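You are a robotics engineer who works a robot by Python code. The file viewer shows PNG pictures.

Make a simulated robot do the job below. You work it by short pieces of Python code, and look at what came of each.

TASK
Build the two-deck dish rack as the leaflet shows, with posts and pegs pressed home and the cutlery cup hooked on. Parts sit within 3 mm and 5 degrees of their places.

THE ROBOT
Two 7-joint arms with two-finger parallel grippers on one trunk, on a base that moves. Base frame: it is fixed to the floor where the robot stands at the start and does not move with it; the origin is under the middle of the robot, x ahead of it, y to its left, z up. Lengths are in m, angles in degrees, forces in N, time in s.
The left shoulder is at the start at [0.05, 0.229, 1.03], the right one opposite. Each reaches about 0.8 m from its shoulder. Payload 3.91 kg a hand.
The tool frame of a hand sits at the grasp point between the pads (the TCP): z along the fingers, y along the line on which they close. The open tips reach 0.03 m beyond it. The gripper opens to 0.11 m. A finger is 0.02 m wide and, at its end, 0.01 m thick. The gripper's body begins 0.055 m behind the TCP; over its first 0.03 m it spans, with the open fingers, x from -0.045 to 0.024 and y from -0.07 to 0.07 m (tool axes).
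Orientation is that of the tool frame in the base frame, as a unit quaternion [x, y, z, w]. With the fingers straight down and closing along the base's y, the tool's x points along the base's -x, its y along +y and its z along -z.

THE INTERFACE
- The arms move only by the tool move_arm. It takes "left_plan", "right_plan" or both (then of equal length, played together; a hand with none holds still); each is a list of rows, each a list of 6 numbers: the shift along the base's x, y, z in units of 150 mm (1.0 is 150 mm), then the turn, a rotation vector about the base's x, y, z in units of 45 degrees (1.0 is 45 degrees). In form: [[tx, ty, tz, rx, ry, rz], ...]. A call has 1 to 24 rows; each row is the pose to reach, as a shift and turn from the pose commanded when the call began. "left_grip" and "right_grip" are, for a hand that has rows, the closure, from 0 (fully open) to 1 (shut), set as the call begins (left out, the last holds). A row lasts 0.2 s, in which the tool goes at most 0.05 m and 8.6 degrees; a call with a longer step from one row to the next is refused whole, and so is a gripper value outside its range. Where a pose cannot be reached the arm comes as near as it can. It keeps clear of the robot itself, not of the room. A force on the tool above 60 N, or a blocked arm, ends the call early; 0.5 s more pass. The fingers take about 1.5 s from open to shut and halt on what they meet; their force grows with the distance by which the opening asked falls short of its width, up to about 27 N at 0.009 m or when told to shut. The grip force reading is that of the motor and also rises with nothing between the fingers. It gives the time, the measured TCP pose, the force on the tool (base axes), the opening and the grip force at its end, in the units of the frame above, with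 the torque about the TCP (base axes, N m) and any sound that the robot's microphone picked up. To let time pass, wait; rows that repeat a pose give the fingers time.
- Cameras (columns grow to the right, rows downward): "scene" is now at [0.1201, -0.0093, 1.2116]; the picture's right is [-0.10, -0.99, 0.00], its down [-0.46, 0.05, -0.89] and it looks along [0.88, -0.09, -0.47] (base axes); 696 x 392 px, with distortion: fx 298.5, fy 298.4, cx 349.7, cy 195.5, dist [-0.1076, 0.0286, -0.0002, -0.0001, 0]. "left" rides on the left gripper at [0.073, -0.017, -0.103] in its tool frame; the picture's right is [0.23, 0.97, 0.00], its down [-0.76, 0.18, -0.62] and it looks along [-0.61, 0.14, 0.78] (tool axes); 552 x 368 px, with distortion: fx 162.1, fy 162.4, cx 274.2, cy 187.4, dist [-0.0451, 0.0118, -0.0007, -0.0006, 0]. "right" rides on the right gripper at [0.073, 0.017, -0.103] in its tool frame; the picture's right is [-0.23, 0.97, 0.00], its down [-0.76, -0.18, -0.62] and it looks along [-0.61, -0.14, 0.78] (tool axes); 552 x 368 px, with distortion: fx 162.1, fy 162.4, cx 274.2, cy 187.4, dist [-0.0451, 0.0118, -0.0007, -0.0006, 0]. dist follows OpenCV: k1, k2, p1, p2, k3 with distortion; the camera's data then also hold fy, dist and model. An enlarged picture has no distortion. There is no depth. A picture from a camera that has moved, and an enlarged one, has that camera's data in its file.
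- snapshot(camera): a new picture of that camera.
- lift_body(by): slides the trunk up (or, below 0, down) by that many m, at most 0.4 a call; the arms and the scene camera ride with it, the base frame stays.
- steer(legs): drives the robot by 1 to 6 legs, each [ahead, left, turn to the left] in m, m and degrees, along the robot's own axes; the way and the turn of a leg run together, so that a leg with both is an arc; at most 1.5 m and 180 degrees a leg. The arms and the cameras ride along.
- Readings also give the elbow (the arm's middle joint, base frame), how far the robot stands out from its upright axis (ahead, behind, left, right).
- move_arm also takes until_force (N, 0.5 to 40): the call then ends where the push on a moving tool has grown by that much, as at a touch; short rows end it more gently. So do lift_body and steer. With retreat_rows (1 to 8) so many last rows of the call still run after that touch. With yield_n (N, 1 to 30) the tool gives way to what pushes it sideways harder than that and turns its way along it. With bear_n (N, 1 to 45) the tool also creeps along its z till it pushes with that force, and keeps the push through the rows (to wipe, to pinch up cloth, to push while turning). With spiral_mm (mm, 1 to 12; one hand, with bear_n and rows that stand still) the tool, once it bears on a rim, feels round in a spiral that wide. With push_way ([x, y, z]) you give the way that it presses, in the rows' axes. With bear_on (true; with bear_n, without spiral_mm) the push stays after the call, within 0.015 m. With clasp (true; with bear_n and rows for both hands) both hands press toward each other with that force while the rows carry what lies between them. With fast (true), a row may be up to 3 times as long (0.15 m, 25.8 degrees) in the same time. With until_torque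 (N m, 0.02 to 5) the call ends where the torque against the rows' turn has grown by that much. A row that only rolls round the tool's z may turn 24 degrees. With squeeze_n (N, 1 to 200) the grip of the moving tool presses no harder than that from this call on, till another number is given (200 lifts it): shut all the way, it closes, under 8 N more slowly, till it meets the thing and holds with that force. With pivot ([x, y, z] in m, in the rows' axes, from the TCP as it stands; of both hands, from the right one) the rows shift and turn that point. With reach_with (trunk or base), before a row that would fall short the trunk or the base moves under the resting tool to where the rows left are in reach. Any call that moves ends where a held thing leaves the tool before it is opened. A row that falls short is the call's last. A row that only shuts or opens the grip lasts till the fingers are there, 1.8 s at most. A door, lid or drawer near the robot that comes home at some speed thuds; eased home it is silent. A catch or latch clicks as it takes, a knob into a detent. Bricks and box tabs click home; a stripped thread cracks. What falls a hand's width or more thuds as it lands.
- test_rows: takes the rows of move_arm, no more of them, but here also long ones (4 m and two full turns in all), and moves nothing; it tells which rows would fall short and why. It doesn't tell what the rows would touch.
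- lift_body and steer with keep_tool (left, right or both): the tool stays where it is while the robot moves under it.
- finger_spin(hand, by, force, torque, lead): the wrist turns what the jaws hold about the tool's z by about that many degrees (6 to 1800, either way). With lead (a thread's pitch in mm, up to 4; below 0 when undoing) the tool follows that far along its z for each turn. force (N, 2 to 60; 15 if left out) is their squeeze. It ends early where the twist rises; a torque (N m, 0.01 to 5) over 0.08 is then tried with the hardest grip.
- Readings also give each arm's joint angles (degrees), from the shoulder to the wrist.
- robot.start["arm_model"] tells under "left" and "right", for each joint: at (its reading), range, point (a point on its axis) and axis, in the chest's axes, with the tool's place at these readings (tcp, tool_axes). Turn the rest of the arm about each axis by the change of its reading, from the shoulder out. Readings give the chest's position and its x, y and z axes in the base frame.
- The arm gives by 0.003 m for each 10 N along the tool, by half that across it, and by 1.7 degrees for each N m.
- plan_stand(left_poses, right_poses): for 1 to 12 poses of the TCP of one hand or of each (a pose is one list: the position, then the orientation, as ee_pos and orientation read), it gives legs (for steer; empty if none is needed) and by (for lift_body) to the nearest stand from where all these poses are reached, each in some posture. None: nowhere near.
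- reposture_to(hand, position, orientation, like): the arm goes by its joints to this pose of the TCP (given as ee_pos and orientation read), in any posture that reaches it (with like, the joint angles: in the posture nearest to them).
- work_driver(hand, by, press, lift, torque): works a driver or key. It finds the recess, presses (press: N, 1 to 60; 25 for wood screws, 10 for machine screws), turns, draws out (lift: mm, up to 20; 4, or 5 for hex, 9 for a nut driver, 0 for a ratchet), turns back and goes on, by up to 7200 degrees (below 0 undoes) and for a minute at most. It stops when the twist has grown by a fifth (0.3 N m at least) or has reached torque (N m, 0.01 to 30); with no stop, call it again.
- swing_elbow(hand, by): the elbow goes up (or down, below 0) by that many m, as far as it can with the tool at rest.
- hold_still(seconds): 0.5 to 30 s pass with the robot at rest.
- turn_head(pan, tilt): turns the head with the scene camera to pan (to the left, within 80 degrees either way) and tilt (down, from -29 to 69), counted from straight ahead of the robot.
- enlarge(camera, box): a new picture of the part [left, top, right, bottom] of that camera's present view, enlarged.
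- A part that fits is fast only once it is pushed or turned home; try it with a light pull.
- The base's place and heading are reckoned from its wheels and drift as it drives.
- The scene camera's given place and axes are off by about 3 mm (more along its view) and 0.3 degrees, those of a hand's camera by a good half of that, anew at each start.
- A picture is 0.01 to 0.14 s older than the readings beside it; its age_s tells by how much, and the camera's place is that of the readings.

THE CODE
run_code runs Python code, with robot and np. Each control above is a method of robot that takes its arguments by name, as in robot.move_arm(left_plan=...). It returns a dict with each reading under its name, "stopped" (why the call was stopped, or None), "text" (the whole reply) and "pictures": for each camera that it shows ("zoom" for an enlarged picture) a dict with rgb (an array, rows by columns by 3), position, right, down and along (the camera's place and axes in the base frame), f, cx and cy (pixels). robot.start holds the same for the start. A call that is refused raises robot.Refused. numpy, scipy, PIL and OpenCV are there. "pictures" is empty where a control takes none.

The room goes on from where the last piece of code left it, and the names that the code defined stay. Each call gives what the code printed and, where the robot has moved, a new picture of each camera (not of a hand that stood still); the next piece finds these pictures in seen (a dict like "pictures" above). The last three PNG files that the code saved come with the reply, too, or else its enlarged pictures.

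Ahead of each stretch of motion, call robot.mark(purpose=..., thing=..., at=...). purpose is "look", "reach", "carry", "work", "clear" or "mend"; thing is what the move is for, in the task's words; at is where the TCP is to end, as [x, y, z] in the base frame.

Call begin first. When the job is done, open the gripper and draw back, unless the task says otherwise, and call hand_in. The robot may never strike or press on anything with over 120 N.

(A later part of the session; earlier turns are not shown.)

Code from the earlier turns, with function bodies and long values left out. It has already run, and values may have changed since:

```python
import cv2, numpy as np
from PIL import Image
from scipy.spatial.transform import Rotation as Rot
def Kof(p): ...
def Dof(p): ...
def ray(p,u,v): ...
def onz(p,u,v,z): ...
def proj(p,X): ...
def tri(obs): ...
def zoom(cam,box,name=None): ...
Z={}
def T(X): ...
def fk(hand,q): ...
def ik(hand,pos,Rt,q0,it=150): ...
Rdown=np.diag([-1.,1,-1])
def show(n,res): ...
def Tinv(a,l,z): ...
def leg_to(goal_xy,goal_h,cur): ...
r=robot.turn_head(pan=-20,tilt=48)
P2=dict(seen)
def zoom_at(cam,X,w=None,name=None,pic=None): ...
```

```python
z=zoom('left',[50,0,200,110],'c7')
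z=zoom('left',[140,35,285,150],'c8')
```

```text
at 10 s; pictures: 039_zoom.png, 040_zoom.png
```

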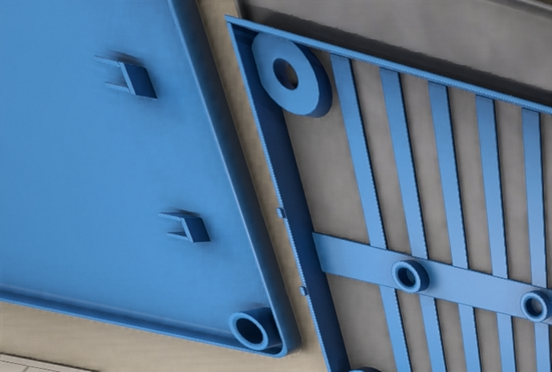

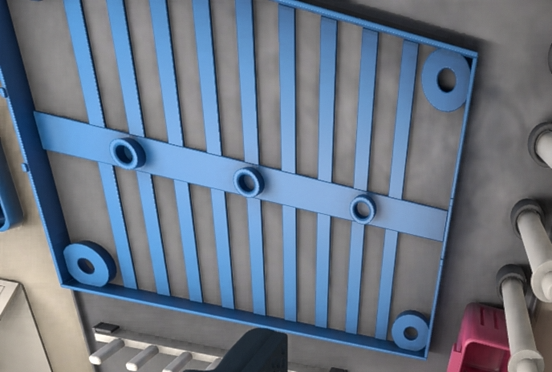

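```python
from scipy.optimize import least_squares
META={}   # picture name -> (camera, view id, stand id)
def tag(names,cam,view,stand):
    for n in names.split(): META[n]=(cam,view,stand)
tag('b1 b2 b3 b4 b5 b6','scene','s2',1);tag('c1 c2 c4 c5','right','r2',1);tag('c3 c6 c7 c8','left','l2',1)
tag('a1 a2 a3','scene','s1',0);tag('s3','scene','s0',0)
OBS=[]
def ob(pic,**kw):
    for k,(u,v) in kw.items(): OBS.append((pic,k,u,v))
ob('b1',sBL=(187,48),sFL=(356,307),dBR=(58,54),dFR=(194,308),d3=(28,192),cBR=(68,15),cFR=(246,313))
ob('b2',sBR=(240,27),sFR=(545,310))
ob('c1',sFL=(415,63),sFR=(69,161),sBL=(496,289),dFR=(523,84))
ob('b3',**{f'k2{i+1}':p for i,p in enumerate([(100,124),(172,108),(241,92),(309,76),(376,62),(441,47),(505,33)])})
ob('b3',**{f'k1{i+1}':p for i,p in enumerate([(127,236),(204,218),(277,200),(349,183),(420,165),(490,148),(558,132)])},dBR=(651,299))
ob('c2',**{f'k1{i+1}':p for i,p in enumerate([(396,162),(347,171),(299,181),(251,191),(204,200),(158,209),(113,218)])})
ob('c2',**{f'k2{i+1}':p for i,p in enumerate([(397,252),(351,260),(307,268),(262,276),(218,284),(175,292),(133,300)])},dBR=(62,106),cBR=(42,142),g3=(503,259))
ob('c3',k11=(301,157),k17=(54,111),k16=(97,118),k15=(139,126),k21=(300,232),k22=(263,226),k27=(77,193),g3=(371,264),g2=(423,273),g1=(476,282),dBL=(422,80),cBL=(440,108))
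ob('b4',g1=(277,81),g2=(353,64),g3=(427,48),dBL=(445,272),cBL=(407,248),d1=(553,363),p4=(121,162),p3=(106,249),p2=(89,353))
ob('b5',p1=(221,293),p2=(238,190),p3=(253,104),p4=(264,32),dBL=(534,123),d1=(622,198),dFL=(562,351))
ob('b6',d1=(223,195),d2=(349,158),d3=(467,122),dFL=(164,347),dFR=(584,205),dBL=(136,121),dBR=(487,25),sBL=(579,20),cFR=(622,210))
ob('c4',p1=(399,73),p2=(363,170),p3=(334,251),p4=(309,319),dFL=(102,120),d1=(41,238),cFL=(132,92))
ob('c5',dFL=(440,51),dFR=(80,147),dBR=(129,337),d1=(369,189),d2=(262,213),d3=(162,238),sBL=(56,328),cFL=(475,19),cFR=(51,133))
ob('c6',p1=(377,50),p2=(341,168),p3=(313,257),p4=(291,327),dFL=(226,89),dBL=(197,292),d1=(159,192),d2=(66,171),cFL=(251,67))
ob('c7',dFR=(286,73),sBL=(249,331),d3=(406,276),d2=(535,305),cFR=(225,16))
ob('c8',dFL=(447,80),dBL=(411,333),dBR=(86,265),d1=(363,209),d2=(248,182),d3=(124,153),cFL=(478,53))
ob('a1',g3=(241,83),g2=(175,95),k11=(366,133),k17=(603,83),k21=(335,85),k27=(560,41),d1=(397,328),d2=(534,292),d3=(661,259),cBL=(238,246),cBR=(675,146),dBL=(274,269),dBR=(662,175))
ob('a2',sFL=(229,270),sFR=(541,173),sBL=(73,130),sBR=(353,60),dFR=(107,281))
ob('a3',cFL=(360,127),dFL=(384,110))
CAL={c:np.zeros(6) for c in ('scene','left','right')};VIEW={};STAND={};PT={}
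def corr(p,cam,view=None,stand=None,cal=None,vw=None,st=None):
    cal=CAL[cam] if cal is None else cal
    vw=VIEW.get(view,np.zeros(6)) if vw is None else vw
    st=STAND.get(stand,np.zeros(3)) if st is None else st
    Rm=np.stack([p['right'],p['down'],p['along']],1);U,_,Vt=np.linalg.svd(Rm);Rm=U@Vt
    c=cal+vw
    pos=np.array(p['position'])+Rm@c[:3];Rm=Rm@Rot.from_rotvec(c[3:]).as_matrix()
    if np.any(st):
        Rz=Rot.from_rotvec([0,0,st[2]]).as_matrix();c0=np.array([0.8,-0.3,0])
        pos=Rz@(pos-c0)+c0+np.array([st[0],st[1],0]);Rm=Rz@Rm
    q=dict(p);q.update(position=pos,right=Rm[:,0],down=Rm[:,1],along=Rm[:,2]);return q
def C(n): return corr(Z[n],*META[n])
def pj(p,X):
    d=np.atleast_2d(X)-p['position'];z=d@p['along']
    return np.stack([p['f']*(d@p['right'])/z+p['cx'],p['f']*(d@p['down'])/z+p['cy']],1)
CUR=1;LEVEL=[['sFL','sFR','sBL','sBR'],['dFL','dFR','dBL','dBR'],['d1','d2','d3'],['cFL','cFR','cBL','cBR'],['p1','p2','p3','p4'],['g1','g2','g3'],[f'k{j}{i}' for j in (1,2) for i in range(1,8)]]
def BA(extra=None,verbose=True):
    names=sorted({o[1] for o in OBS});views=sorted({META[o[0]][1] for o in OBS});stands=sorted({META[o[0]][2] for o in OBS}-{CUR})
    pics=sorted({o[0] for o in OBS});cams=['scene','left','right']
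    for n in names:
        if n not in PT:
            oo=[(C(o[0]),o[2],o[3]) for o in OBS if o[1]==n]
            PT[n]=tri(oo)[0] if len({META[o[0]][1] for o in OBS if o[1]==n})>1 else onz(*oo[0],0.83)
    x0=np.r_[np.concatenate([CAL[c] for c in cams]),np.concatenate([VIEW.get(v,np.zeros(6)) for v in views]),np.concatenate([STAND.get(s,np.zeros(3)) for s in stands]+[np.zeros(0)]),np.concatenate([PT[n] for n in names])]
    byp={p:([names.index(o[1]) for o in OBS if o[0]==p],np.array([o[2:] for o in OBS if o[0]==p],float)) for p in pics}
    def un(x):
        i=18;cal={c:x[6*k:6*k+6] for k,c in enumerate(cams)}
        vw={v:x[i+6*k:i+6*k+6] for k,v in enumerate(views)};i+=6*len(views)
        st={s:x[i+3*k:i+3*k+3] for k,s in enumerate(stands)};st[CUR]=np.zeros(3);i+=3*len(stands)
        return cal,vw,st,x[i:].reshape(-1,3)
    def f(x,split=False):
        cal,vw,st,X=un(x);res=[];per={}
        for p in pics:
            c,v,s=META[p];q=corr(Z[p],c,cal=cal[c],vw=vw[v],st=st[s]);ii,uv=byp[p]
            e=pj(q,X[ii])-uv;per[p]=e;res.append(e.ravel()/0.8)
        if split:return per
        for c in cams:
            k=1 if c=='scene' else 0.6
            res.append(cal[c]/np.r_[[0.002*k]*2,0.004*k,[np.radians(0.25*k)]*3])
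        for v in views: res.append(vw[v]/np.r_[[0.0004]*3,[np.radians(0.04)]*3])
        for s in stands: res.append(st[s]/np.array([0.03,0.03,0.03]))
        for gset in LEVEL:
            zz=np.array([X[names.index(n),2] for n in gset if n in names])
            if len(zz)>1:res.append((zz-zz.mean())/0.0003)
        if extra: res.append(extra({n:X[i] for i,n in enumerate(names)},cal))
        return np.concatenate(res)
    s=least_squares(f,x0,x_scale=0.001,loss='soft_l1',f_scale=2,max_nfev=15)
    cal,vw,st,X=un(s.x);CAL.update(cal);VIEW.update(vw);STAND.update(st);PT.update({n:X[i] for i,n in enumerate(names)})
    if verbose:
        for c in cams:print(c,cal[c][:3]*1000,np.degrees(cal[c][3:]))
        print({k:v for k,v in st.items()})
        for p,e in f(s.x,True).items():
            k=np.linalg.norm(e,axis=1);print(p,round(float(np.sqrt((k**2).mean())),2),[(names[byp[p][0][i]],e[i].round(1)) for i in np.where(k>2)[0]])
import time;t0=time.time();BA();print(time.time()-t0)
for n in sorted(PT):print(n,PT[n],T(PT[n]))
```

```text
scene [-1.4628 -0.256  -4.7694] [-0.1603  0.0257  0.0859]
left [-1.2452 -1.2017 -0.7009] [-0.1438 -0.101  -0.044 ]
right [1.3158 0.1539 3.3705] [-0.0891  0.106   0.1136]
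{0: array([ 0.0014, -0.0061, -0.0061]), 1: array([0., 0., 0.])}
a1 0.87 [('cBR', array([-2.3, -0.7]))]
a2 1.16 [('dFR', array([ 2.4, -0.2]))]
a3 1.04 []
b1 2.36 [('cBR', array([ 6.1, -0.4]))]
b2 0.21 []
b3 0.58 []
b4 0.57 []
b5 0.78 []
b6 0.88 []
c1 0.64 []
c2 0.68 []
c3 0.86 []
c4 0.63 []
c5 1.28 [('d2', array([1.6, 1.7]))]
c6 0.68 []
c7 0.77 []
c8 0.74 []
9.731558322906494
cBL [0.8837 0.1068 0.834 ] [ 0.3165 -0.1641  0.834 ]
cBR [ 0.981  -0.2125  0.8339] [ 0.3103 -0.4978  0.8339]
cFL [0.659  0.0386 0.8341] [ 0.0817 -0.1595  0.8341]
cFR [ 0.7571 -0.2819  0.8339] [ 0.076  -0.4946  0.8339]
d1 [0.7927 0.002  0.8269] [ 0.1976 -0.2356  0.8269]
d2 [ 0.8197 -0.0874  0.8269] [ 0.1957 -0.3289  0.8269]
d3 [ 0.8476 -0.1773  0.8269] [ 0.1944 -0.4231  0.8269]
dBL [0.8723 0.0834 0.822 ] [ 0.2985 -0.1828  0.822 ]
dBR [ 0.9586 -0.2005  0.8222] [ 0.2927 -0.4795  0.8222]
dFL [0.6829 0.0255 0.8223] [ 0.1004 -0.1793  0.8223]
dFR [ 0.7694 -0.2579  0.8223] [ 0.0951 -0.4756  0.8223]
g1 [1.0057 0.2083 0.879 ] [ 0.4639 -0.1052  0.879 ]
g2 [1.0203 0.1601 0.879 ] [ 0.4629 -0.1555  0.879 ]
g3 [1.0341 0.1126 0.8791] [ 0.4614 -0.205   0.8791]
k11 [0.9617 0.0185 0.8715] [ 0.3634 -0.2722  0.8715]
k12 [ 0.9702 -0.0125  0.8717] [ 0.3619 -0.3042  0.8717]
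k13 [ 0.9779 -0.0428  0.8726] [ 0.3598 -0.3354  0.8726]
k14 [ 0.9889 -0.0723  0.8716] [ 0.3612 -0.3669  0.8716]
k15 [ 0.9986 -0.1026  0.8716] [ 0.3611 -0.3987  0.8716]
k16 [ 1.0076 -0.1329  0.8718] [ 0.3603 -0.4303  0.8718]
k17 [ 1.0166 -0.163   0.8717] [ 0.3595 -0.4617  0.8717]
k21 [1.0372 0.0415 0.8715] [ 0.4423 -0.2736  0.8715]
k22 [1.0467 0.0107 0.8716] [ 0.4418 -0.3058  0.8716]
k23 [ 1.0553 -0.0194  0.8717] [ 0.4407 -0.3371  0.8717]
k24 [ 1.0648 -0.0497  0.8717] [ 0.4404 -0.3688  0.8717]
k25 [ 1.0734 -0.08    0.8717] [ 0.4392 -0.4003  0.8717]
k26 [ 1.0828 -0.11    0.8717] [ 0.4389 -0.4318  0.8717]
k27 [ 1.092  -0.14    0.8716] [ 0.4383 -0.4631  0.8716]
p1 [0.6272 0.0962 1.019 ] [ 0.0693 -0.0949  1.019 ]
p2 [0.679  0.1119 1.019 ] [ 0.1234 -0.0959  1.019 ]
p3 [0.7308 0.1276 1.0191] [ 0.1775 -0.097   1.0191]
p4 [0.7825 0.1434 1.0191] [ 0.2316 -0.098   1.0191]
sBL [ 0.9442 -0.278   0.8363] [ 0.2551 -0.5487  0.8363]
sBR [ 1.0319 -0.5615  0.8364] [ 0.2509 -0.8454  0.8364]
sFL [ 0.7552 -0.3367  0.8363] [ 0.0572 -0.5461  0.8363]
sFR [ 0.8426 -0.62    0.8364] [ 0.0528 -0.8425  0.8364]
at 10 s; pictures: none, as the robot has not moved
```

```python
def frame4(pre):
    FL,FR,BL,BR=[PT[pre+k] for k in ('FL','FR','BL','BR')]
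    c=(FL+FR+BL+BR)/4;y=(FL-FR+BL-BR);x=(BL-FL+BR-FR)
    w=1.5**2
    h=(w*(np.arctan2(y[1],y[0])-np.pi/2)+np.arctan2(x[1],x[0]))/(1+w)
    return c,h,np.linalg.norm(x)/2,np.linalg.norm(y)/2
KC,KH,sx,sy=frame4('s');print(KC,np.degrees(KH),sx,sy);print(frame4('d'))
def Rz(h): return Rot.from_rotvec([0,0,h]).as_matrix()
def K(x,y,z): return np.array([KC[0],KC[1],0])+Rz(KH)@np.array([x,y,z])
def Kinv(X): return Rz(KH).T@(np.array(X)-np.array([KC[0],KC[1],0]))
def ortho(p,cx,cy,z,half=0.02,n=320,grid=0.005,F=None):
    F=F or K
    s=(np.arange(n)-(n-1)/2)*2*half/n
    o=F(cx,cy,z);ex=F(cx+1,cy,z)-o;ey=F(cx,cy+1,z)-o
    X=o[None,None]-s[:,None,None]*ex-s[None,:,None]*ey
    uv=(pj(p,X.reshape(-1,3)) if 'dist' not in p else proj(p,X.reshape(-1,3))).reshape(n,n,2).astype(np.float32)
    im=cv2.remap(p['rgb'],uv[...,0],uv[...,1],cv2.INTER_CUBIC)
    im=np.clip(255*(im/255.)**0.7,0,255).astype(np.uint8);im=np.ascontiguousarray(im)
    if grid:
        k=int(half/grid)
        for i in range(-k,k+1):
            for j in range(-k,k+1):
                c=(int(round((n-1)/2+i*grid*n/2/half)),int(round((n-1)/2+j*grid*n/2/half)))
                cv2.circle(im,c,2 if i==j==0 else 1,(255,0,0) if i==0 or j==0 else (255,255,0),-1)
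    return im
def save(rows,name):
    W=max(sum(i.shape[1] for i in r_) for r_ in rows);out=[]
    for r_ in rows:
        H=max(i.shape[0] for i in r_)
        a=np.hstack([np.pad(i,((0,H-i.shape[0]),(0,0),(0,0))) for i in r_]);out.append(np.pad(a,((0,0),(0,W-a.shape[1]),(0,0))))
    Image.fromarray(np.vstack(out)).save(name)
for n,uv,uv2,p1,p2 in [('FLclip',(350,213),(404,146),'b1','c1'),('BLclip',(281,113),(440,232),'b1','c1'),('FRclip',(365,257),(157,210),'b2','c1'),('BRclip',(248,141),(207,287),'b2','c1')]:
    X,e=tri([(C(p1),*uv),(C(p2),*uv2)]);print(n,Kinv(X),e)
zc=0.824
save([[ortho(C('b1'),0.04,0.11,zc),ortho(C('c1'),0.04,0.11,zc),ortho(C('b2'),0.04,-0.11,zc),ortho(C('c1'),0.04,-0.11,zc)],[ortho(C('b1'),-0.04,0.11,zc),ortho(C('c1'),-0.04,0.11,zc),ortho(C('b2'),-0.04,-0.11,zc),ortho(C('c1'),-0.04,-0.11,zc)]],'o.png')
```

```text
[ 0.8935 -0.449   0.8363] 17.17832734009316 0.19799716195263917 0.2966258309247548
(array([ 0.8208, -0.0874,  0.8222]), np.float64(0.2955086218186257), np.float64(0.1978704684061374), np.float64(0.2964898598891067))
FLclip [-0.0399  0.114   0.825 ] [0.0006001124842662849, 0.000600112484266137]
BLclip [0.0365 0.1168 0.8291] [0.00015712248551264012, 0.0001571224855128281]
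FRclip [-0.0405 -0.1124  0.8238] [0.0006258098521561316, 0.0006258098521559945]
BRclip [ 0.0373 -0.1104  0.8261] [0.0010321351617903433, 0.0010321351617904335]
at 10 s; pictures: o.png
```

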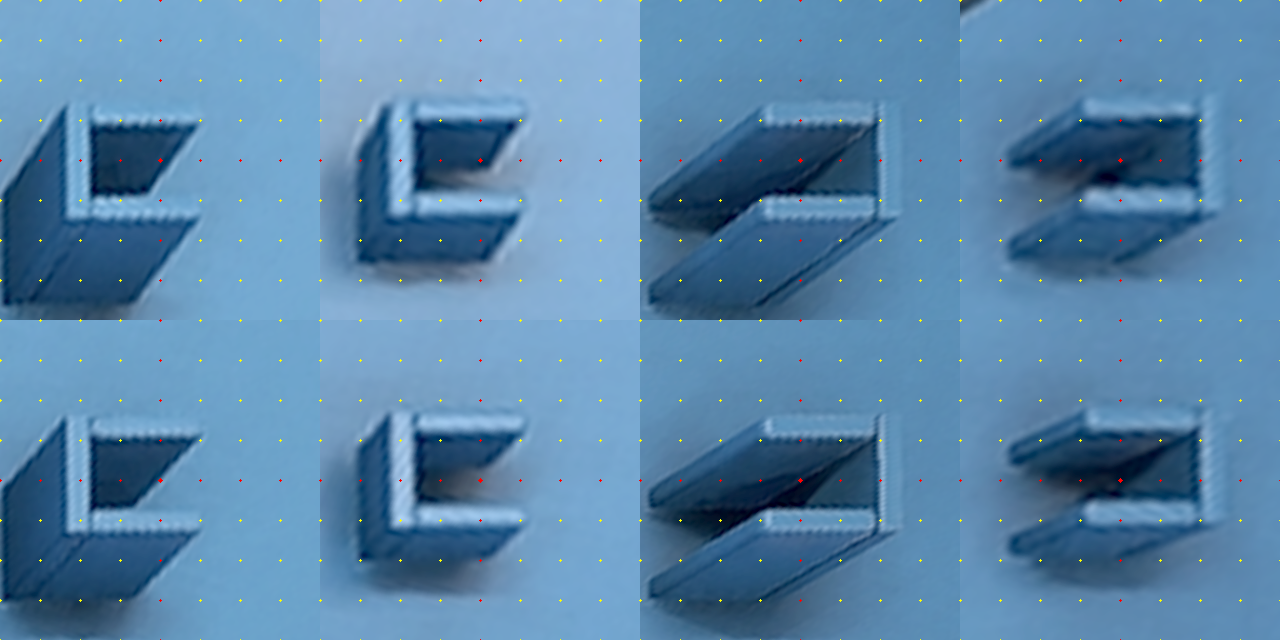

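```python
def mkF(c,h): return lambda x,y,z:np.array([c[0],c[1],0])+Rz(h)@np.array([x,y,z])
CB={}
for j in (1,2):
    P=np.array([PT[f'k{j}{i}'] for i in range(1,8)]);c=P.mean(0);d=np.polyfit(np.arange(-3,4),P,1)[0]
    h=np.arctan2(-d[1],-d[0])-np.pi/2;CB[j]=(c,h);print(c,np.degrees(h),np.linalg.norm(d))
zc=0.8315;rows=[]
for j in (2,1):
    F=mkF(*CB[j])
    rows.append([ortho(C('b3'),0,0.11,zc,F=F),ortho(C('c2'),0,0.11,zc,F=F),ortho(C('b3'),0,-0.11,zc,F=F),ortho(C('c2'),0,-0.11,zc,F=F)])
save(rows,'o.png')
z=zoom('right',[150,150,260,235],'f1');z=zoom('right',[315,125,435,215],'f2')
def crop(p,u,v,w,h,k):
    M=np.array([[k,0,-k*(u-w/2)],[0,k,-k*(v-h/2)]],float)
    return cv2.warpAffine(p['rgb'],M,(int(w*k),int(h*k)),flags=cv2.INTER_CUBIC)
def gam(im,g=0.6): return (255*(im/255.)**g).astype(np.uint8)
save([[gam(Z['f1']['rgb']),gam(Z['f2']['rgb'])]],'f.png')
```

```text
[ 0.9888 -0.0725  0.8718] 17.12408147764155 0.03157533268830461
[ 1.0646 -0.0496  0.8717] 16.746414102436272 0.03156212306954617
at 10 s; pictures: o.png, f.png
```

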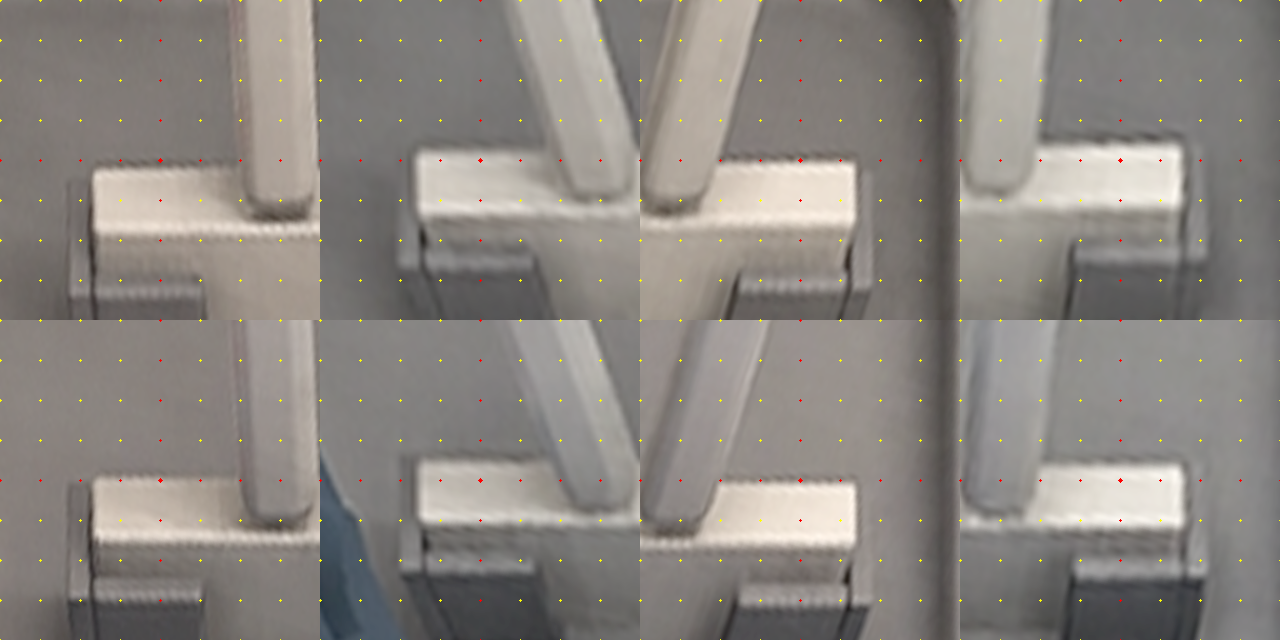

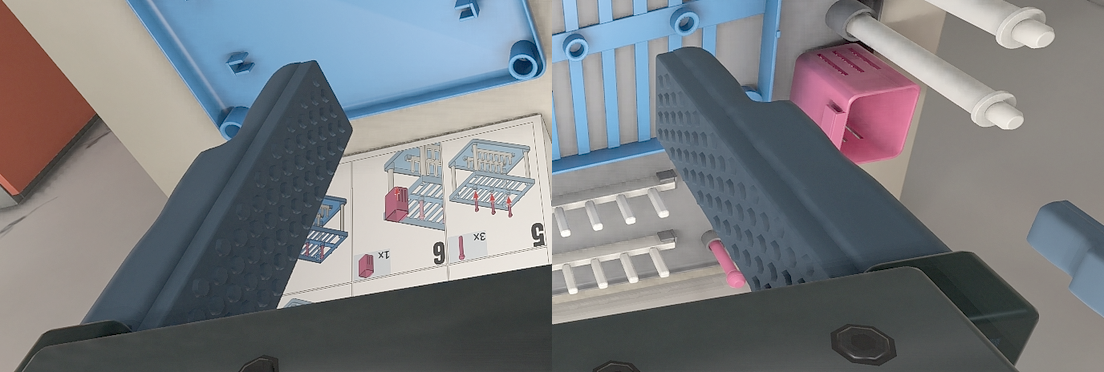

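```python
print('leaflet BL',T(onz(C('lf2') if 'lf2' in META else corr(Z['lf2'],'scene'),84,370,0.808)),'BR',T(onz(corr(Z['lf2'],'scene'),648,217,0.808)))
print('top L',[T(x) for x in [tri([(corr(Z['lf1'],'scene'),33,96),(corr(P2['left'],'left'),79,221)])[0]]])
print(r['right_ee_pos'],r['right_orientation'])
ST={'r':r}
def meas(hand,rr=None):
    rr=rr or ST['r'];return np.array(rr[hand+'_ee_pos'],float),Rot.from_quat(rr[hand+'_orientation']).as_matrix()
CMD={h:meas(h) for h in ('left','right')}
# finger tip corners in the tool frame
pm,Rm_=meas('right')
for pic,uv,ysign in [('f1',(317,61),-1),('f1',(352,130),-1),('f2',(105,54),1),('f2',(104,136),1)]:
  for q in (Z[pic],corr(Z[pic],'right')):
    o,d=ray(q,*uv);o=Rm_.T@(o-pm);d=Rm_.T@d;print(pic,o+d*(ysign*0.0549-o[1])/d[1],end=' ')
  print()
def Rt(h,tilt=0,roll=0): return Rz(h)@Rot.from_rotvec([np.radians(roll),0,0]).as_matrix()@Rot.from_rotvec([0,-np.radians(tilt),0]).as_matrix()@Rdown
def torows(hand,poses):
    p0,R0=CMD[hand]
    return [list(map(float,np.r_[(p-p0)/0.15,np.degrees(Rot.from_matrix(R_@R0.T).as_rotvec())/45])) for p,R_ in poses]
def path(hand,way,n=None,vmax=0.045,wmax=7.8,rad=0.04,start=None,ease=(True,True)):
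    """poses along a corner-rounded line through way=[(p,R),..], eased at both ends"""
    W=[start or CMD[hand]]+[(np.array(p,float),R_) for p,R_ in way]
    Rr=W[0][1];V=np.array([np.r_[p,Rot.from_matrix(R_@Rr.T).as_rotvec()] for p,R_ in W])
    pts=[V[0]]
    for i in range(1,len(V)-1):
        a,b=V[i-1]-V[i],V[i+1]-V[i];la,lb=np.linalg.norm(a[:3])+1e-9,np.linalg.norm(b[:3])+1e-9
        rd=rad[i-1] if np.ndim(rad) else rad
        s,e=V[i]+a*min(0.5,rd/la),V[i]+b*min(0.5,rd/lb)
        pts+= [(1-t)**2*s+2*t*(1-t)*V[i]+t*t*e for t in np.linspace(0,1,12)]
    pts.append(V[-1]);pts=np.array(pts);d=np.diff(pts,axis=0)
    c=np.r_[0,np.cumsum(np.maximum(np.linalg.norm(d[:,:3],axis=1)/vmax,np.degrees(np.linalg.norm(d[:,3:],axis=1))/wmax)+1e-9)]
    def prof(n):
        v=np.ones(n)
        for k,w in enumerate((0.35,0.7)):
            if k<n:
                if ease[0]:v[k]=min(v[k],w)
                if ease[1]:v[n-1-k]=min(v[n-1-k],w)
        return v
    m=1
    while prof(m).sum()<c[-1]:m+=1
    n=max(n or 0,m);s=np.cumsum(prof(n));s=s/s[-1]*c[-1]
    X=np.stack([np.interp(s,c,pts[:,k]) for k in range(6)],1)
    return [(x[:3],Rot.from_rotvec(x[3:]).as_matrix()@Rr) for x in X]
def brief(rr,hands):
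    for h in hands:
        p,R_=meas(h,rr);pc,Rc=CMD[h]
        print(h,'pos',p,'off mm',((p-pc)*1000).round(1),'off deg',np.degrees(Rot.from_matrix(R_@Rc.T).as_rotvec()).round(2),'F',rr[h+'_force'],'M',rr[h+'_moment'],'w',rr[h+'_gripper_width'],'gf',rr[h+'_gripper_force'],'q',rr[h+'_joint angles'])
    known=('t:','left_','right_','trunk','robot x','stands','chest','head pan')
    ex=[l for l in rr['text'].split('\n') if not l.startswith(known) or 'mean' in l]
    print('t',rr['t'],'chest',rr['chest position'],'stopped:',rr['stopped'],ex)
def run(poses,grip=None,quiet=False,**kw):
    """poses: {hand:[poses]}"""
    n=max(len(v) for v in poses.values());poses={h:v+[v[-1]]*(n-len(v)) for h,v in poses.items()}
    nch=-(-n//24);sz=-(-n//nch)
    for i in range(0,n,sz):
        a={h+'_plan':torows(h,v[i:i+sz]) for h,v in poses.items()}
        for h,w in (grip or {}).items(): a[h+'_grip']=float(np.clip(1-w/0.11,0,1))
        rr=robot.move_arm(**a,**kw);ST['r']=rr
        for h,v in poses.items(): CMD[h]=v[i:i+sz][-1]
        if rr['stopped'] or any(k in kw for k in ('bear_n','yield_n')):
            if not quiet: brief(rr,poses)
            for h in poses: CMD[h]=meas(h,rr)
            return rr
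    if not quiet: brief(rr,poses)
    return rr
def go(hand,way,w=None,n=None,vmax=0.045,wmax=7.8,rad=0.04,hold=0,**kw):
    ps=path(hand,way,n,vmax,wmax,rad);ps+=[ps[-1]]*hold
    return run({hand:ps},None if w is None else {hand:w},**kw)
def test(hand,way):
    t=robot.test_rows(**{hand+'_plan':torows(hand,way)});print(t['text'] if isinstance(t,dict) else t)
UP=np.array([0,0,1.])
def combpose(c,h,tilt,z=0.853):
    R_=Rt(h,tilt);return np.array([c[0],c[1],z])-0.018*R_[:,2],R_
g1=combpose(*CB[1],28);g2=combpose(*CB[2],40)
t1=combpose(K(0.0397,0,0),KH,28);t2=combpose(K(-0.0397,0,0),KH,40)
up=lambda g,dz:(g[0]+UP*dz,g[1])
test('right',[up(g1,0.06),g1,up(g1,0.06),up(t1,0.05),t1,up(t1,0.07),up(g2,0.06),g2,up(g2,0.06),up(t2,0.05),t2])
```

```text
leaflet BL [ 0.3279 -0.555   0.808 ] BR [ 0.3224 -0.9721  0.808 ]
top L [array([ 0.4831, -0.5606,  1.063 ])]
[0.6877, -0.2429, 1.288] [-0.138, 0.99, 0.0, 0.0]
f1 [ 0.0117 -0.0549  0.0279] f1 [ 0.008  -0.0549  0.0324] 
f1 [-0.0066 -0.0549  0.0272] f1 [-0.0105 -0.0549  0.0316] 
f2 [0.013  0.0549 0.027 ] f2 [0.0119 0.0549 0.0257] 
f2 [-0.0064  0.0549  0.0274] f2 [-0.007   0.0549  0.0261] 
every row is in reach
at 10 s; pictures: scene
```

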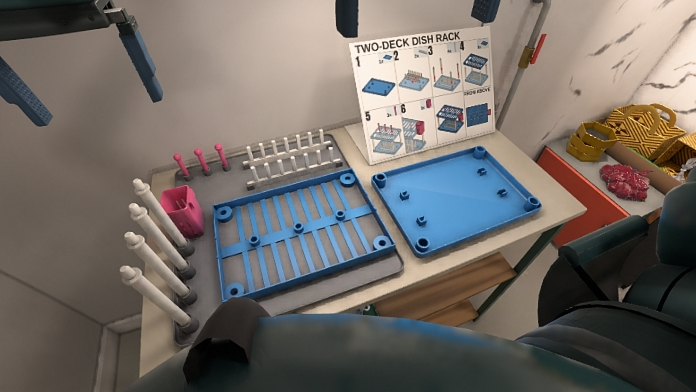

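```python
robot.mark(purpose='reach',thing='first plate divider',at=list(g1[0]))
rr=go('right',[up(g1,0.11),up(g1,0.045)],w=0.081)
TOOL={}
def shot(cam,X,name,view,w=None,pic=None):
    p=zoom_at(cam,X,w,name,pic=pic);META[name]=(cam,view,CUR);TOOL[view]={h:meas(h) for h in ('left','right')};return p
pics=rr['pictures'];print(pics.keys())
shot('right',[*CB[1][0][:2],0.86],'e1','r3',w=300);shot('scene',[*CB[1][0][:2],0.86],'e2','s3',w=130)
```

```text
right pos [ 0.9798 -0.0753  0.9118] off mm [-0.9 -0.3 -2.1] off deg [ 0.1 -0.2  0.2] F [-0.2, 0.2, -0.6] M [0.01, 0.01, -0.01] w 0.0808 gf 0.0 q [88.1, 15.8, -106.9, 67.4, -110.5, 56.9, -119.2]
t 13.6 chest [0.3425, -0.172, 1.1802] stopped: None ["right joints allow a turn about the tool's z of: [320.0, -50.0]", 'stops so far: 1']
dict_keys([])
at 14 s; pictures: scene, right, 047_zoom.png, 049_zoom.png
```

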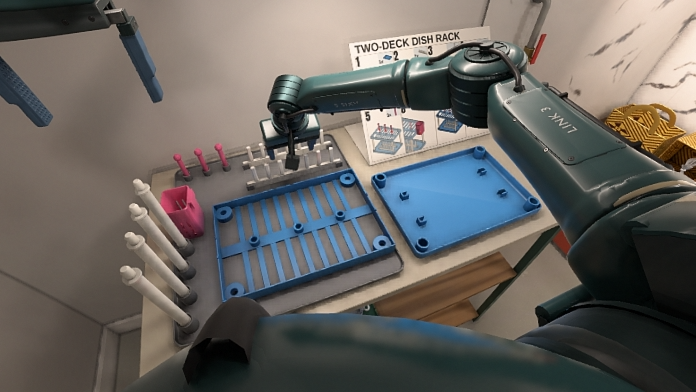

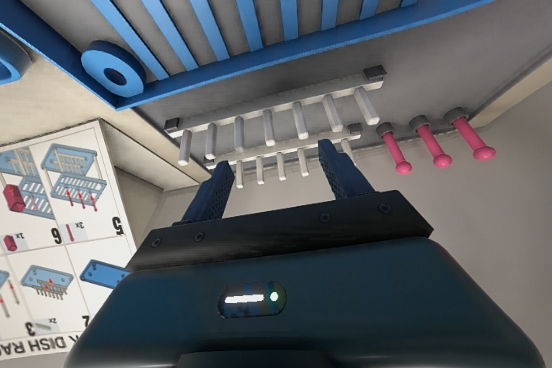

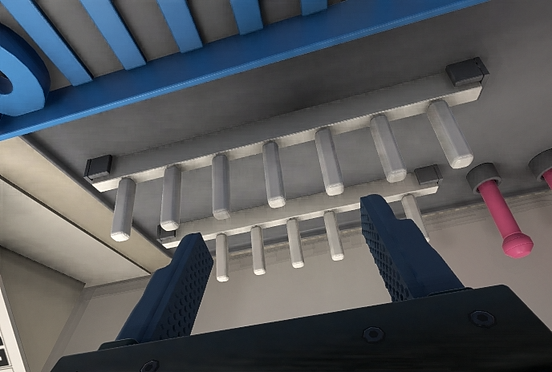

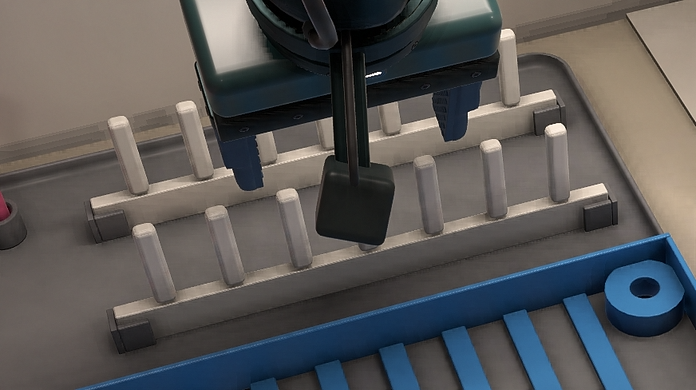

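```python
P3=dict(seen)
zoom('right',[170,115,280,188],'e3');zoom('right',[280,100,390,173],'e4');tag('e3 e4','right','r3',1)
def mark_pts(name,pts,k=2,g=0.7,box=None):
    p=C(name);im=gam(cv2.resize(p['rgb'],None,fx=k,fy=k,interpolation=cv2.INTER_CUBIC),g).copy()
    for X in pts:
        if (np.array(X)-p['position'])@p['along']<=0:continue
        u,v=pj(p,X)[0];cv2.drawMarker(im,(int(round((u+.5)*k-.5)),int(round((v+.5)*k-.5))),(255,0,0),cv2.MARKER_CROSS,7,1)
    return im
def tips(hand,w,pose=None):
    p,R_=pose or meas(hand);return [p+R_@np.array([sx_*0.0095,sy_*w/2,0.0295]) for sx_ in (1,-1) for sy_ in (1,-1)]
pts=list(PT.values())+tips('right',0.0808)
save([[mark_pts('e3',pts,1),mark_pts('e4',pts,1)]],'o.png')
save([[mark_pts('e2',pts,2)]],'f.png')
```

```text
at 14 s; pictures: o.png, f.png
```

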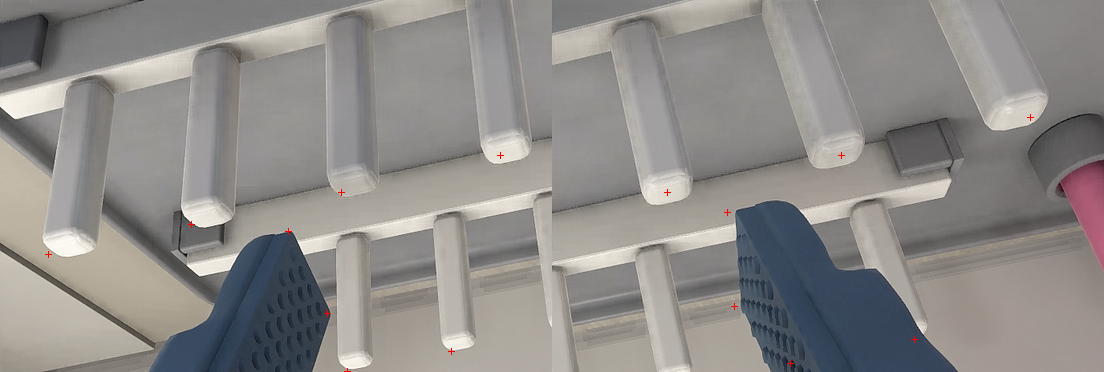

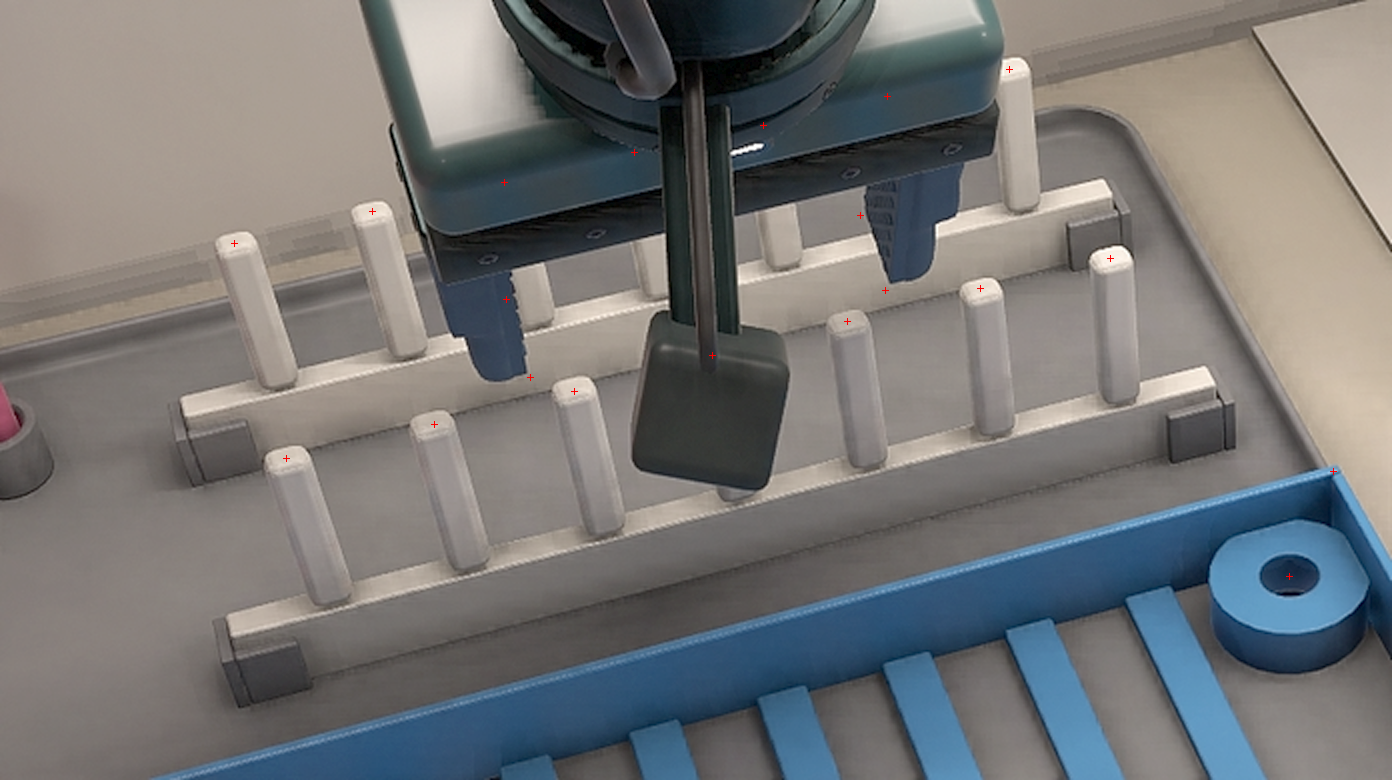

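```python
ob('e3',k17=(68,241),k16=(207,213),k15=(353,182),k14=(505,149),k27=(355,361),k26=(459,342),tR3a=(290,233),tR3b=(330,315))
ob('e4',k13=(115,189),k12=(286,153),k11=(466,112),tR3c=(185,211))
ob('e2',k11=(143,229),k12=(217,212),k13=(287,195),k15=(424,160),k16=(490,144.5),k17=(555,129),k21=(117.5,121.5),k22=(186,105.5),dBR=(644.5,287.5),tR3c=(263,186.5),tR3a=(446.5,140.5))
ob('e1',g3=(517,246))
META['f1']=META['f2']=('right','r2',1)
ob('f1',tR2a=(317,61),tR2b=(352,130));ob('f2',tR2c=(105,54),tR2d=(104,136))
TOOL['r2']={h:meas(h,r) for h in ('left','right')}
TIP={}
for k,(sx_,sy_) in dict(a=(1,-1),b=(-1,-1),c=(1,1),d=(-1,1)).items():
    TIP['tR3'+k]=(TOOL['r3']['right'],0.0808,sx_,sy_);TIP['tR2'+k]=(TOOL['r2']['right'],0.1098,sx_,sy_);TIP['tL2'+k]=(TOOL['r2']['left'],0.1098,sx_,sy_)
OBS[:]=[o for o in OBS if not(o[0]=='b1' and o[1]=='cBR')]
zoom('left',[150,120,260,205],'f3');zoom('left',[300,140,410,225],'f4');zoom('scene',[0,30,180,135],'f5')
```

```text
at 14 s; pictures: 053_zoom.png, 054_zoom.png, 055_zoom.png
```

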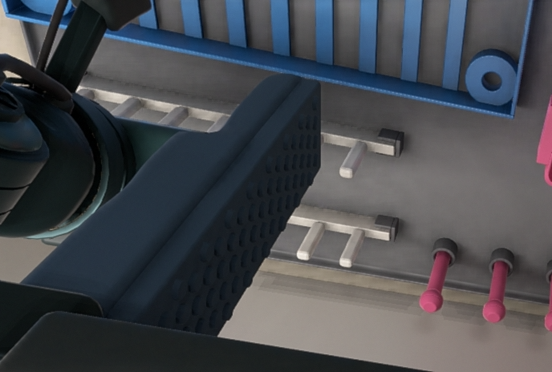

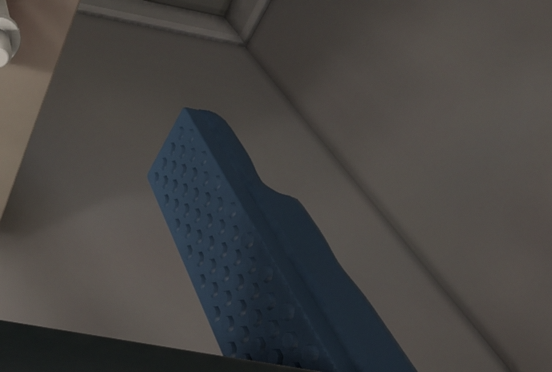

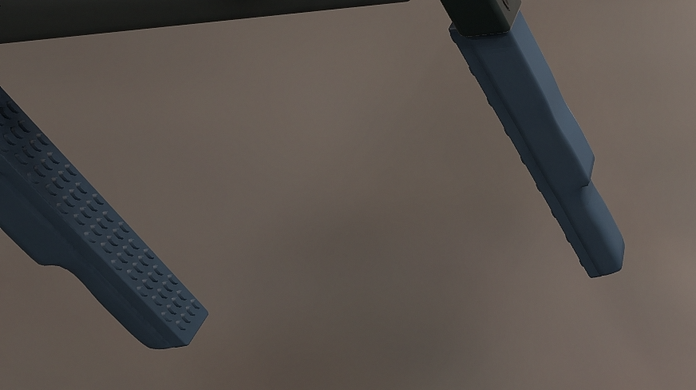

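```python
tag('f3 f4','left','l3',1);tag('f5','scene','s3',1)
for k,(sx_,sy_) in dict(a=(1,-1),b=(-1,-1),c=(1,1),d=(-1,1)).items(): TIP['tL3'+k]=(meas('left'),0.1098,sx_,sy_)
ob('f3',tL3a=(320,81),tL3b=(320,168),dBL=(492,80),g3=(431,301),g2=(494,311),k11=(346,172),k21=(346,263),k22=(303,256));ob('f4',tL3c=(187,108),tL3d=(148,176));ob('f5',tL3c=(189,346),tL3d=(208,313),tL3a=(590,277))
TG=np.array([0.0093,0.0008,0.029])
def tipX(n,tg):
    (p,R_),w,sx_,sy_=TIP[n];return p+R_@np.array([sx_*tg[0],sy_*(w/2+tg[1]),tg[2]])
for n in TIP:
    if any(o[1]==n for o in OBS):PT[n]=tipX(n,TG)
def extra(X,cal):
    ns=[n for n in TIP if n in X]
    loc=np.array([(TIP[n][0][1].T@(X[n]-TIP[n][0][0]))*np.array([TIP[n][2],TIP[n][3],1])-np.array([0,TIP[n][1]/2,0]) for n in ns])
    m=loc.mean(0);extra.m=m
    return np.r_[((loc-m)/0.0003).ravel(),(m-np.array([0.0095,0.0008,0.0295]))/np.array([0.0007,0.0007,0.0005])]
BA(extra);print(extra.m)
def upd():
    global KC,KH
    KC,KH,sx,sy=frame4('s');print('tray',KC,np.degrees(KH),sx,sy);print('deck',frame4('d'))
    for j in (1,2):
        P=np.array([PT[f'k{j}{i}'] for i in range(1,8)]);c=P.mean(0);d=np.polyfit(np.arange(-3,4),P,1)[0]
        h=np.arctan2(-d[1],-d[0])-np.pi/2;CB[j]=(c,h);print(c,np.degrees(h),np.linalg.norm(d))
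upd()
```

```text
scene [ 1.1659 -0.2319 -7.1296] [-0.2612 -0.1529 -0.005 ]
left [-0.6364 -0.9167 -0.0874] [-0.1439  0.0686 -0.1624]
right [0.3458 0.3142 1.8749] [-0.146   0.0775 -0.0576]
{0: array([-0.0028, -0.005 , -0.0072]), 1: array([0., 0., 0.])}
a1 0.8 []
a2 1.2 [('dFR', array([ 2.5, -0.3]))]
a3 1.19 []
b1 0.55 []
b2 0.34 []
b3 7.3 [('k26', array([-28. ,   2.1]))]
b4 0.62 []
b5 0.78 []
b6 0.91 [('cFR', array([-1. , -1.8]))]
c1 0.69 []
c2 4.4 [('k26', array([17.9,  0.1]))]
c3 0.93 []
c4 0.66 []
c5 1.27 [('d2', array([1.6, 1.6]))]
c6 0.79 []
c7 0.68 []
c8 0.68 []
e1 1.13 []
e2 0.68 []
e3 39.56 [('k27', array([-94.2,  14.1])), ('k26', array([-57.3,  12.5]))]
e4 0.64 []
f1 0.54 []
f2 0.51 []
f3 0.56 []
f4 1.01 []
f5 0.91 []
[0.0096 0.0009 0.0297]
tray [ 0.8977 -0.4532  0.8299] 17.359400802122508 0.20049784000410906 0.30040653361791514
deck (array([ 0.8227, -0.087 ,  0.8162]), np.float64(0.2987673156727956), np.float64(0.2002181935662161), np.float64(0.3002657954557788))
[ 0.9937 -0.0714  0.8657] 16.898647771148802 0.03205203567923463
[ 1.0705 -0.0457  0.8653] 17.480030184236174 0.03102183972366819
at 14 s; pictures: none, as the robot has not moved
```

```python
OBS[:]=[o for o in OBS if not(o[0]=='e3' and o[1] in('k26','k27'))];ob('e3',k26=(355,361),k25=(459,342))
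_ex0=extra
def extra2(X,cal):
    e=[_ex0(X,cal)]
    for pre in 'sd':
        e.append(np.array([np.linalg.norm(X[pre+a]-X[pre+b])-d for a,b,d in [('FL','FR',.3),('BL','BR',.3),('FL','BL',.2),('FR','BR',.2),('FL','BR',np.hypot(.3,.2)),('FR','BL',np.hypot(.3,.2))]])/0.0003)
    for j in (1,2):
        P=np.array([X[f'k{j}{i}'] for i in range(1,8)]);e.append(np.diff(P,2,axis=0).ravel()/0.0001)
    return np.concatenate(e)
BA(extra2);upd();print({n:PT[n] for n in PT if n[0] in 'pg'})
```

```text
scene [ 1.1059 -0.2286 -6.9555] [-0.2611 -0.1599 -0.0095]
left [-0.6206 -0.9425 -0.0087] [-0.1423  0.0701 -0.1642]
right [0.4383 0.2    2.2013] [-0.1374  0.1009 -0.0596]
{0: array([-0.0027, -0.005 , -0.0072]), 1: array([0., 0., 0.])}
a1 0.92 []
a2 1.23 [('dFR', array([ 2.5, -0.3]))]
a3 1.17 []
b1 0.63 []
b2 0.28 []
b3 2.41 [('k25', array([-4.4, -0.5])), ('k26', array([-7.1, -0.1])), ('k27', array([-3.3, -0.5]))]
b4 0.68 []
b5 0.8 []
b6 0.87 []
c1 0.86 []
c2 1.51 [('k25', array([2.7, 0.5])), ('k26', array([4.5, 0.3]))]
c3 1.16 [('k27', array([2.1, 2.1]))]
c4 0.64 []
c5 1.27 [('d2', array([1.5, 1.6]))]
c6 0.8 []
c7 0.75 []
c8 0.71 []
e1 0.77 []
e2 0.81 []
e3 4.88 [('k26', array([12.1, -1.3])), ('k25', array([ 6. , -0.8]))]
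e4 0.68 []
f1 0.67 []
f2 0.45 []
f3 0.59 []
f4 1.03 []
f5 0.92 []
tray [ 0.8978 -0.4531  0.83  ] 17.358024292750855 0.20012948516964604 0.30006081154170183
deck (array([ 0.8227, -0.0869,  0.8163]), np.float64(0.29890546416078956), np.float64(0.20002893654503281), np.float64(0.30004897781765494))
[ 0.9936 -0.0711  0.8656] 16.985827234107845 0.0320120928309939
[ 1.0705 -0.0465  0.8655] 17.29764584313971 0.03151456077263365
{'g1': array([1.0077, 0.2122, 0.875 ]), 'g2': array([1.0223, 0.1634, 0.875 ]), 'g3': array([1.037 , 0.1155, 0.8751]), 'p1': array([0.6263, 0.0979, 1.0164]), 'p2': array([0.6785, 0.1139, 1.0164]), 'p3': array([0.7309, 0.1299, 1.0166]), 'p4': array([0.783 , 0.146 , 1.0165])}
at 14 s; pictures: none, as the robot has not moved
```

```python
for i in range(1,8): PT.pop(f'k2{i}')
BA(extra2,verbose=False);upd()
g1=combpose(CB[1][0],np.radians(17.1),28,z=0.846)
p,R_=meas('right');print(g1[0],p,CMD['right'][0])
off=p-CMD['right'][0]
robot.mark(purpose='reach',thing='first plate divider',at=list(g1[0]))
rr=go('right',[(g1[0]-off*0.5+UP*0.03,g1[1]),(g1[0]-off*0.5,g1[1])],vmax=0.025,rad=0.015)
p,R_=meas('right');print('err',(p-g1[0])*1000)
if not rr['stopped'] and np.linalg.norm(p-g1[0])<0.003:
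    rr=run({'right':[CMD['right']]},{'right':0.0})
```

```text
tray [ 0.8964 -0.4527  0.8309] 17.26274383754974 0.2000718977286883 0.2999902629059434
deck (array([ 0.8222, -0.087 ,  0.817 ]), np.float64(0.2972540812417984), np.float64(0.19999308132041166), np.float64(0.29995314436964293))
[ 0.9928 -0.0715  0.8665] 16.921057742411968 0.0319440266319985
[ 1.0694 -0.0482  0.8664] 16.803842545632374 0.0319503284002913
[ 0.9847 -0.074   0.8619] [ 0.9798 -0.0753  0.9118] [ 0.9807 -0.075   0.9139]
right pos [ 0.9857 -0.0736  0.8615] off mm [ 0.6  0.3 -1.4] off deg [ 0.1  -0.2   0.22] F [-0.9, -0.5, 0.0] M [0.01, 0.0, 0.02] w 0.0808 gf 0.0 q [82.5, 12.8, -108.3, 60.6, -112.6, 52.0, -119.9]
t 15.0 chest [0.3424, -0.172, 1.1802] stopped: None ["right joints allow a turn about the tool's z of: [320.0, -50.0]", 'stops so far: 1']
err [ 1.0235  0.4202 -0.3931]
right pos [ 0.9859 -0.0738  0.8617] off mm [ 0.8  0.1 -1.2] off deg [ 0.1  -0.2   0.22] F [-0.2, -0.7, -0.1] M [0.0, 0.03, 0.0] w 0.0734 gf 27.0 q [82.5, 12.8, -108.3, 60.6, -112.6, 52.0, -119.9]
t 16.0 chest [0.3424, -0.172, 1.1802] stopped: None ['left_mean force: [-0.18, 0.03, 0.03]', 'right_mean force: [-0.27, 0.01, -0.06]', "right joints allow a turn about the tool's z of: [320.0, -50.0]", 'stops so far: 1']
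at 16 s; pictures: scene, right
```

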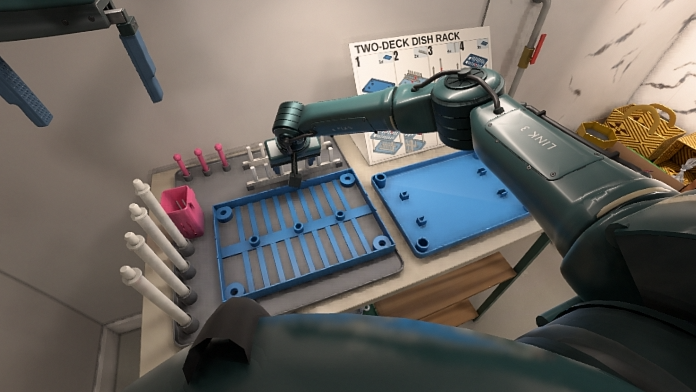

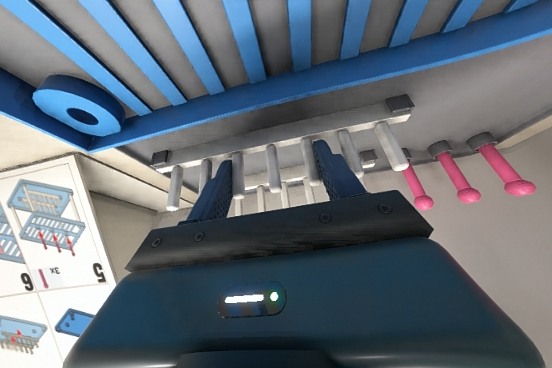

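```python
P4=dict(seen)
zoom('right',[140,130,250,215],'h1');zoom('right',[325,85,435,175],'h2');tag('h1 h2','right','r4',1)
def hold(hand,c,h):
    p,R_=meas(hand);Ro=Rz(h);return R_.T@(np.array(c)-p),R_.T@Ro   # object pose in tool
def tool_for(inh,c,Ro):
    R_=Ro@inh[1].T;return np.array(c)-R_@inh[0],R_
def obj_now(hand,inh):
    p,R_=meas(hand);return p+R_@inh[0],R_@inh[1]
ZB=0.8035
inh=hold('right',[*CB[1][0][:2],ZB],CB[1][1]);print(inh)
tg=tool_for(inh,K(0.04,0,ZB),Rz(KH));print(tg[0])
robot.mark(purpose='carry',thing='first plate divider',at=list(tg[0]))
p0,R0=CMD['right'];ax=Rz(KH)[:,0];ay=Rz(KH)[:,1]
way=[(p0+UP*0.065,R0),(p0+UP*0.07-0.13*ax-0.06*ay,R0),up(tg,0.07),up(tg,0.024)]
rr=go('right',way,rad=[0.025,0.05,0.035])
```

```text
(array([0.0212, 0.0001, 0.0547]), array([[-0.8811, -0.0059, -0.4728],
       [-0.007 ,  1.    ,  0.0006],
       [ 0.4728,  0.0038, -0.8812]]))
[ 0.9277 -0.4432  0.8617]
right pos [ 0.9265 -0.445   0.8837] off mm [-1.2 -1.8 -2. ] off deg [-0.01  0.08  0.15] F [-0.2, 0.1, -1.0] M [0.02, 0.0, 0.02] w 0.0734 gf 27.5 q [90.0, 75.7, -115.3, 100.5, -112.2, 40.3, -145.1]
t 19.2 chest [0.3425, -0.1737, 1.1864] stopped: None ["right joints allow a turn about the tool's z of: [320.0, -30.0]", 'stops so far: 1']
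at 19 s; pictures: scene, right, 059_zoom.png, 060_zoom.png
```

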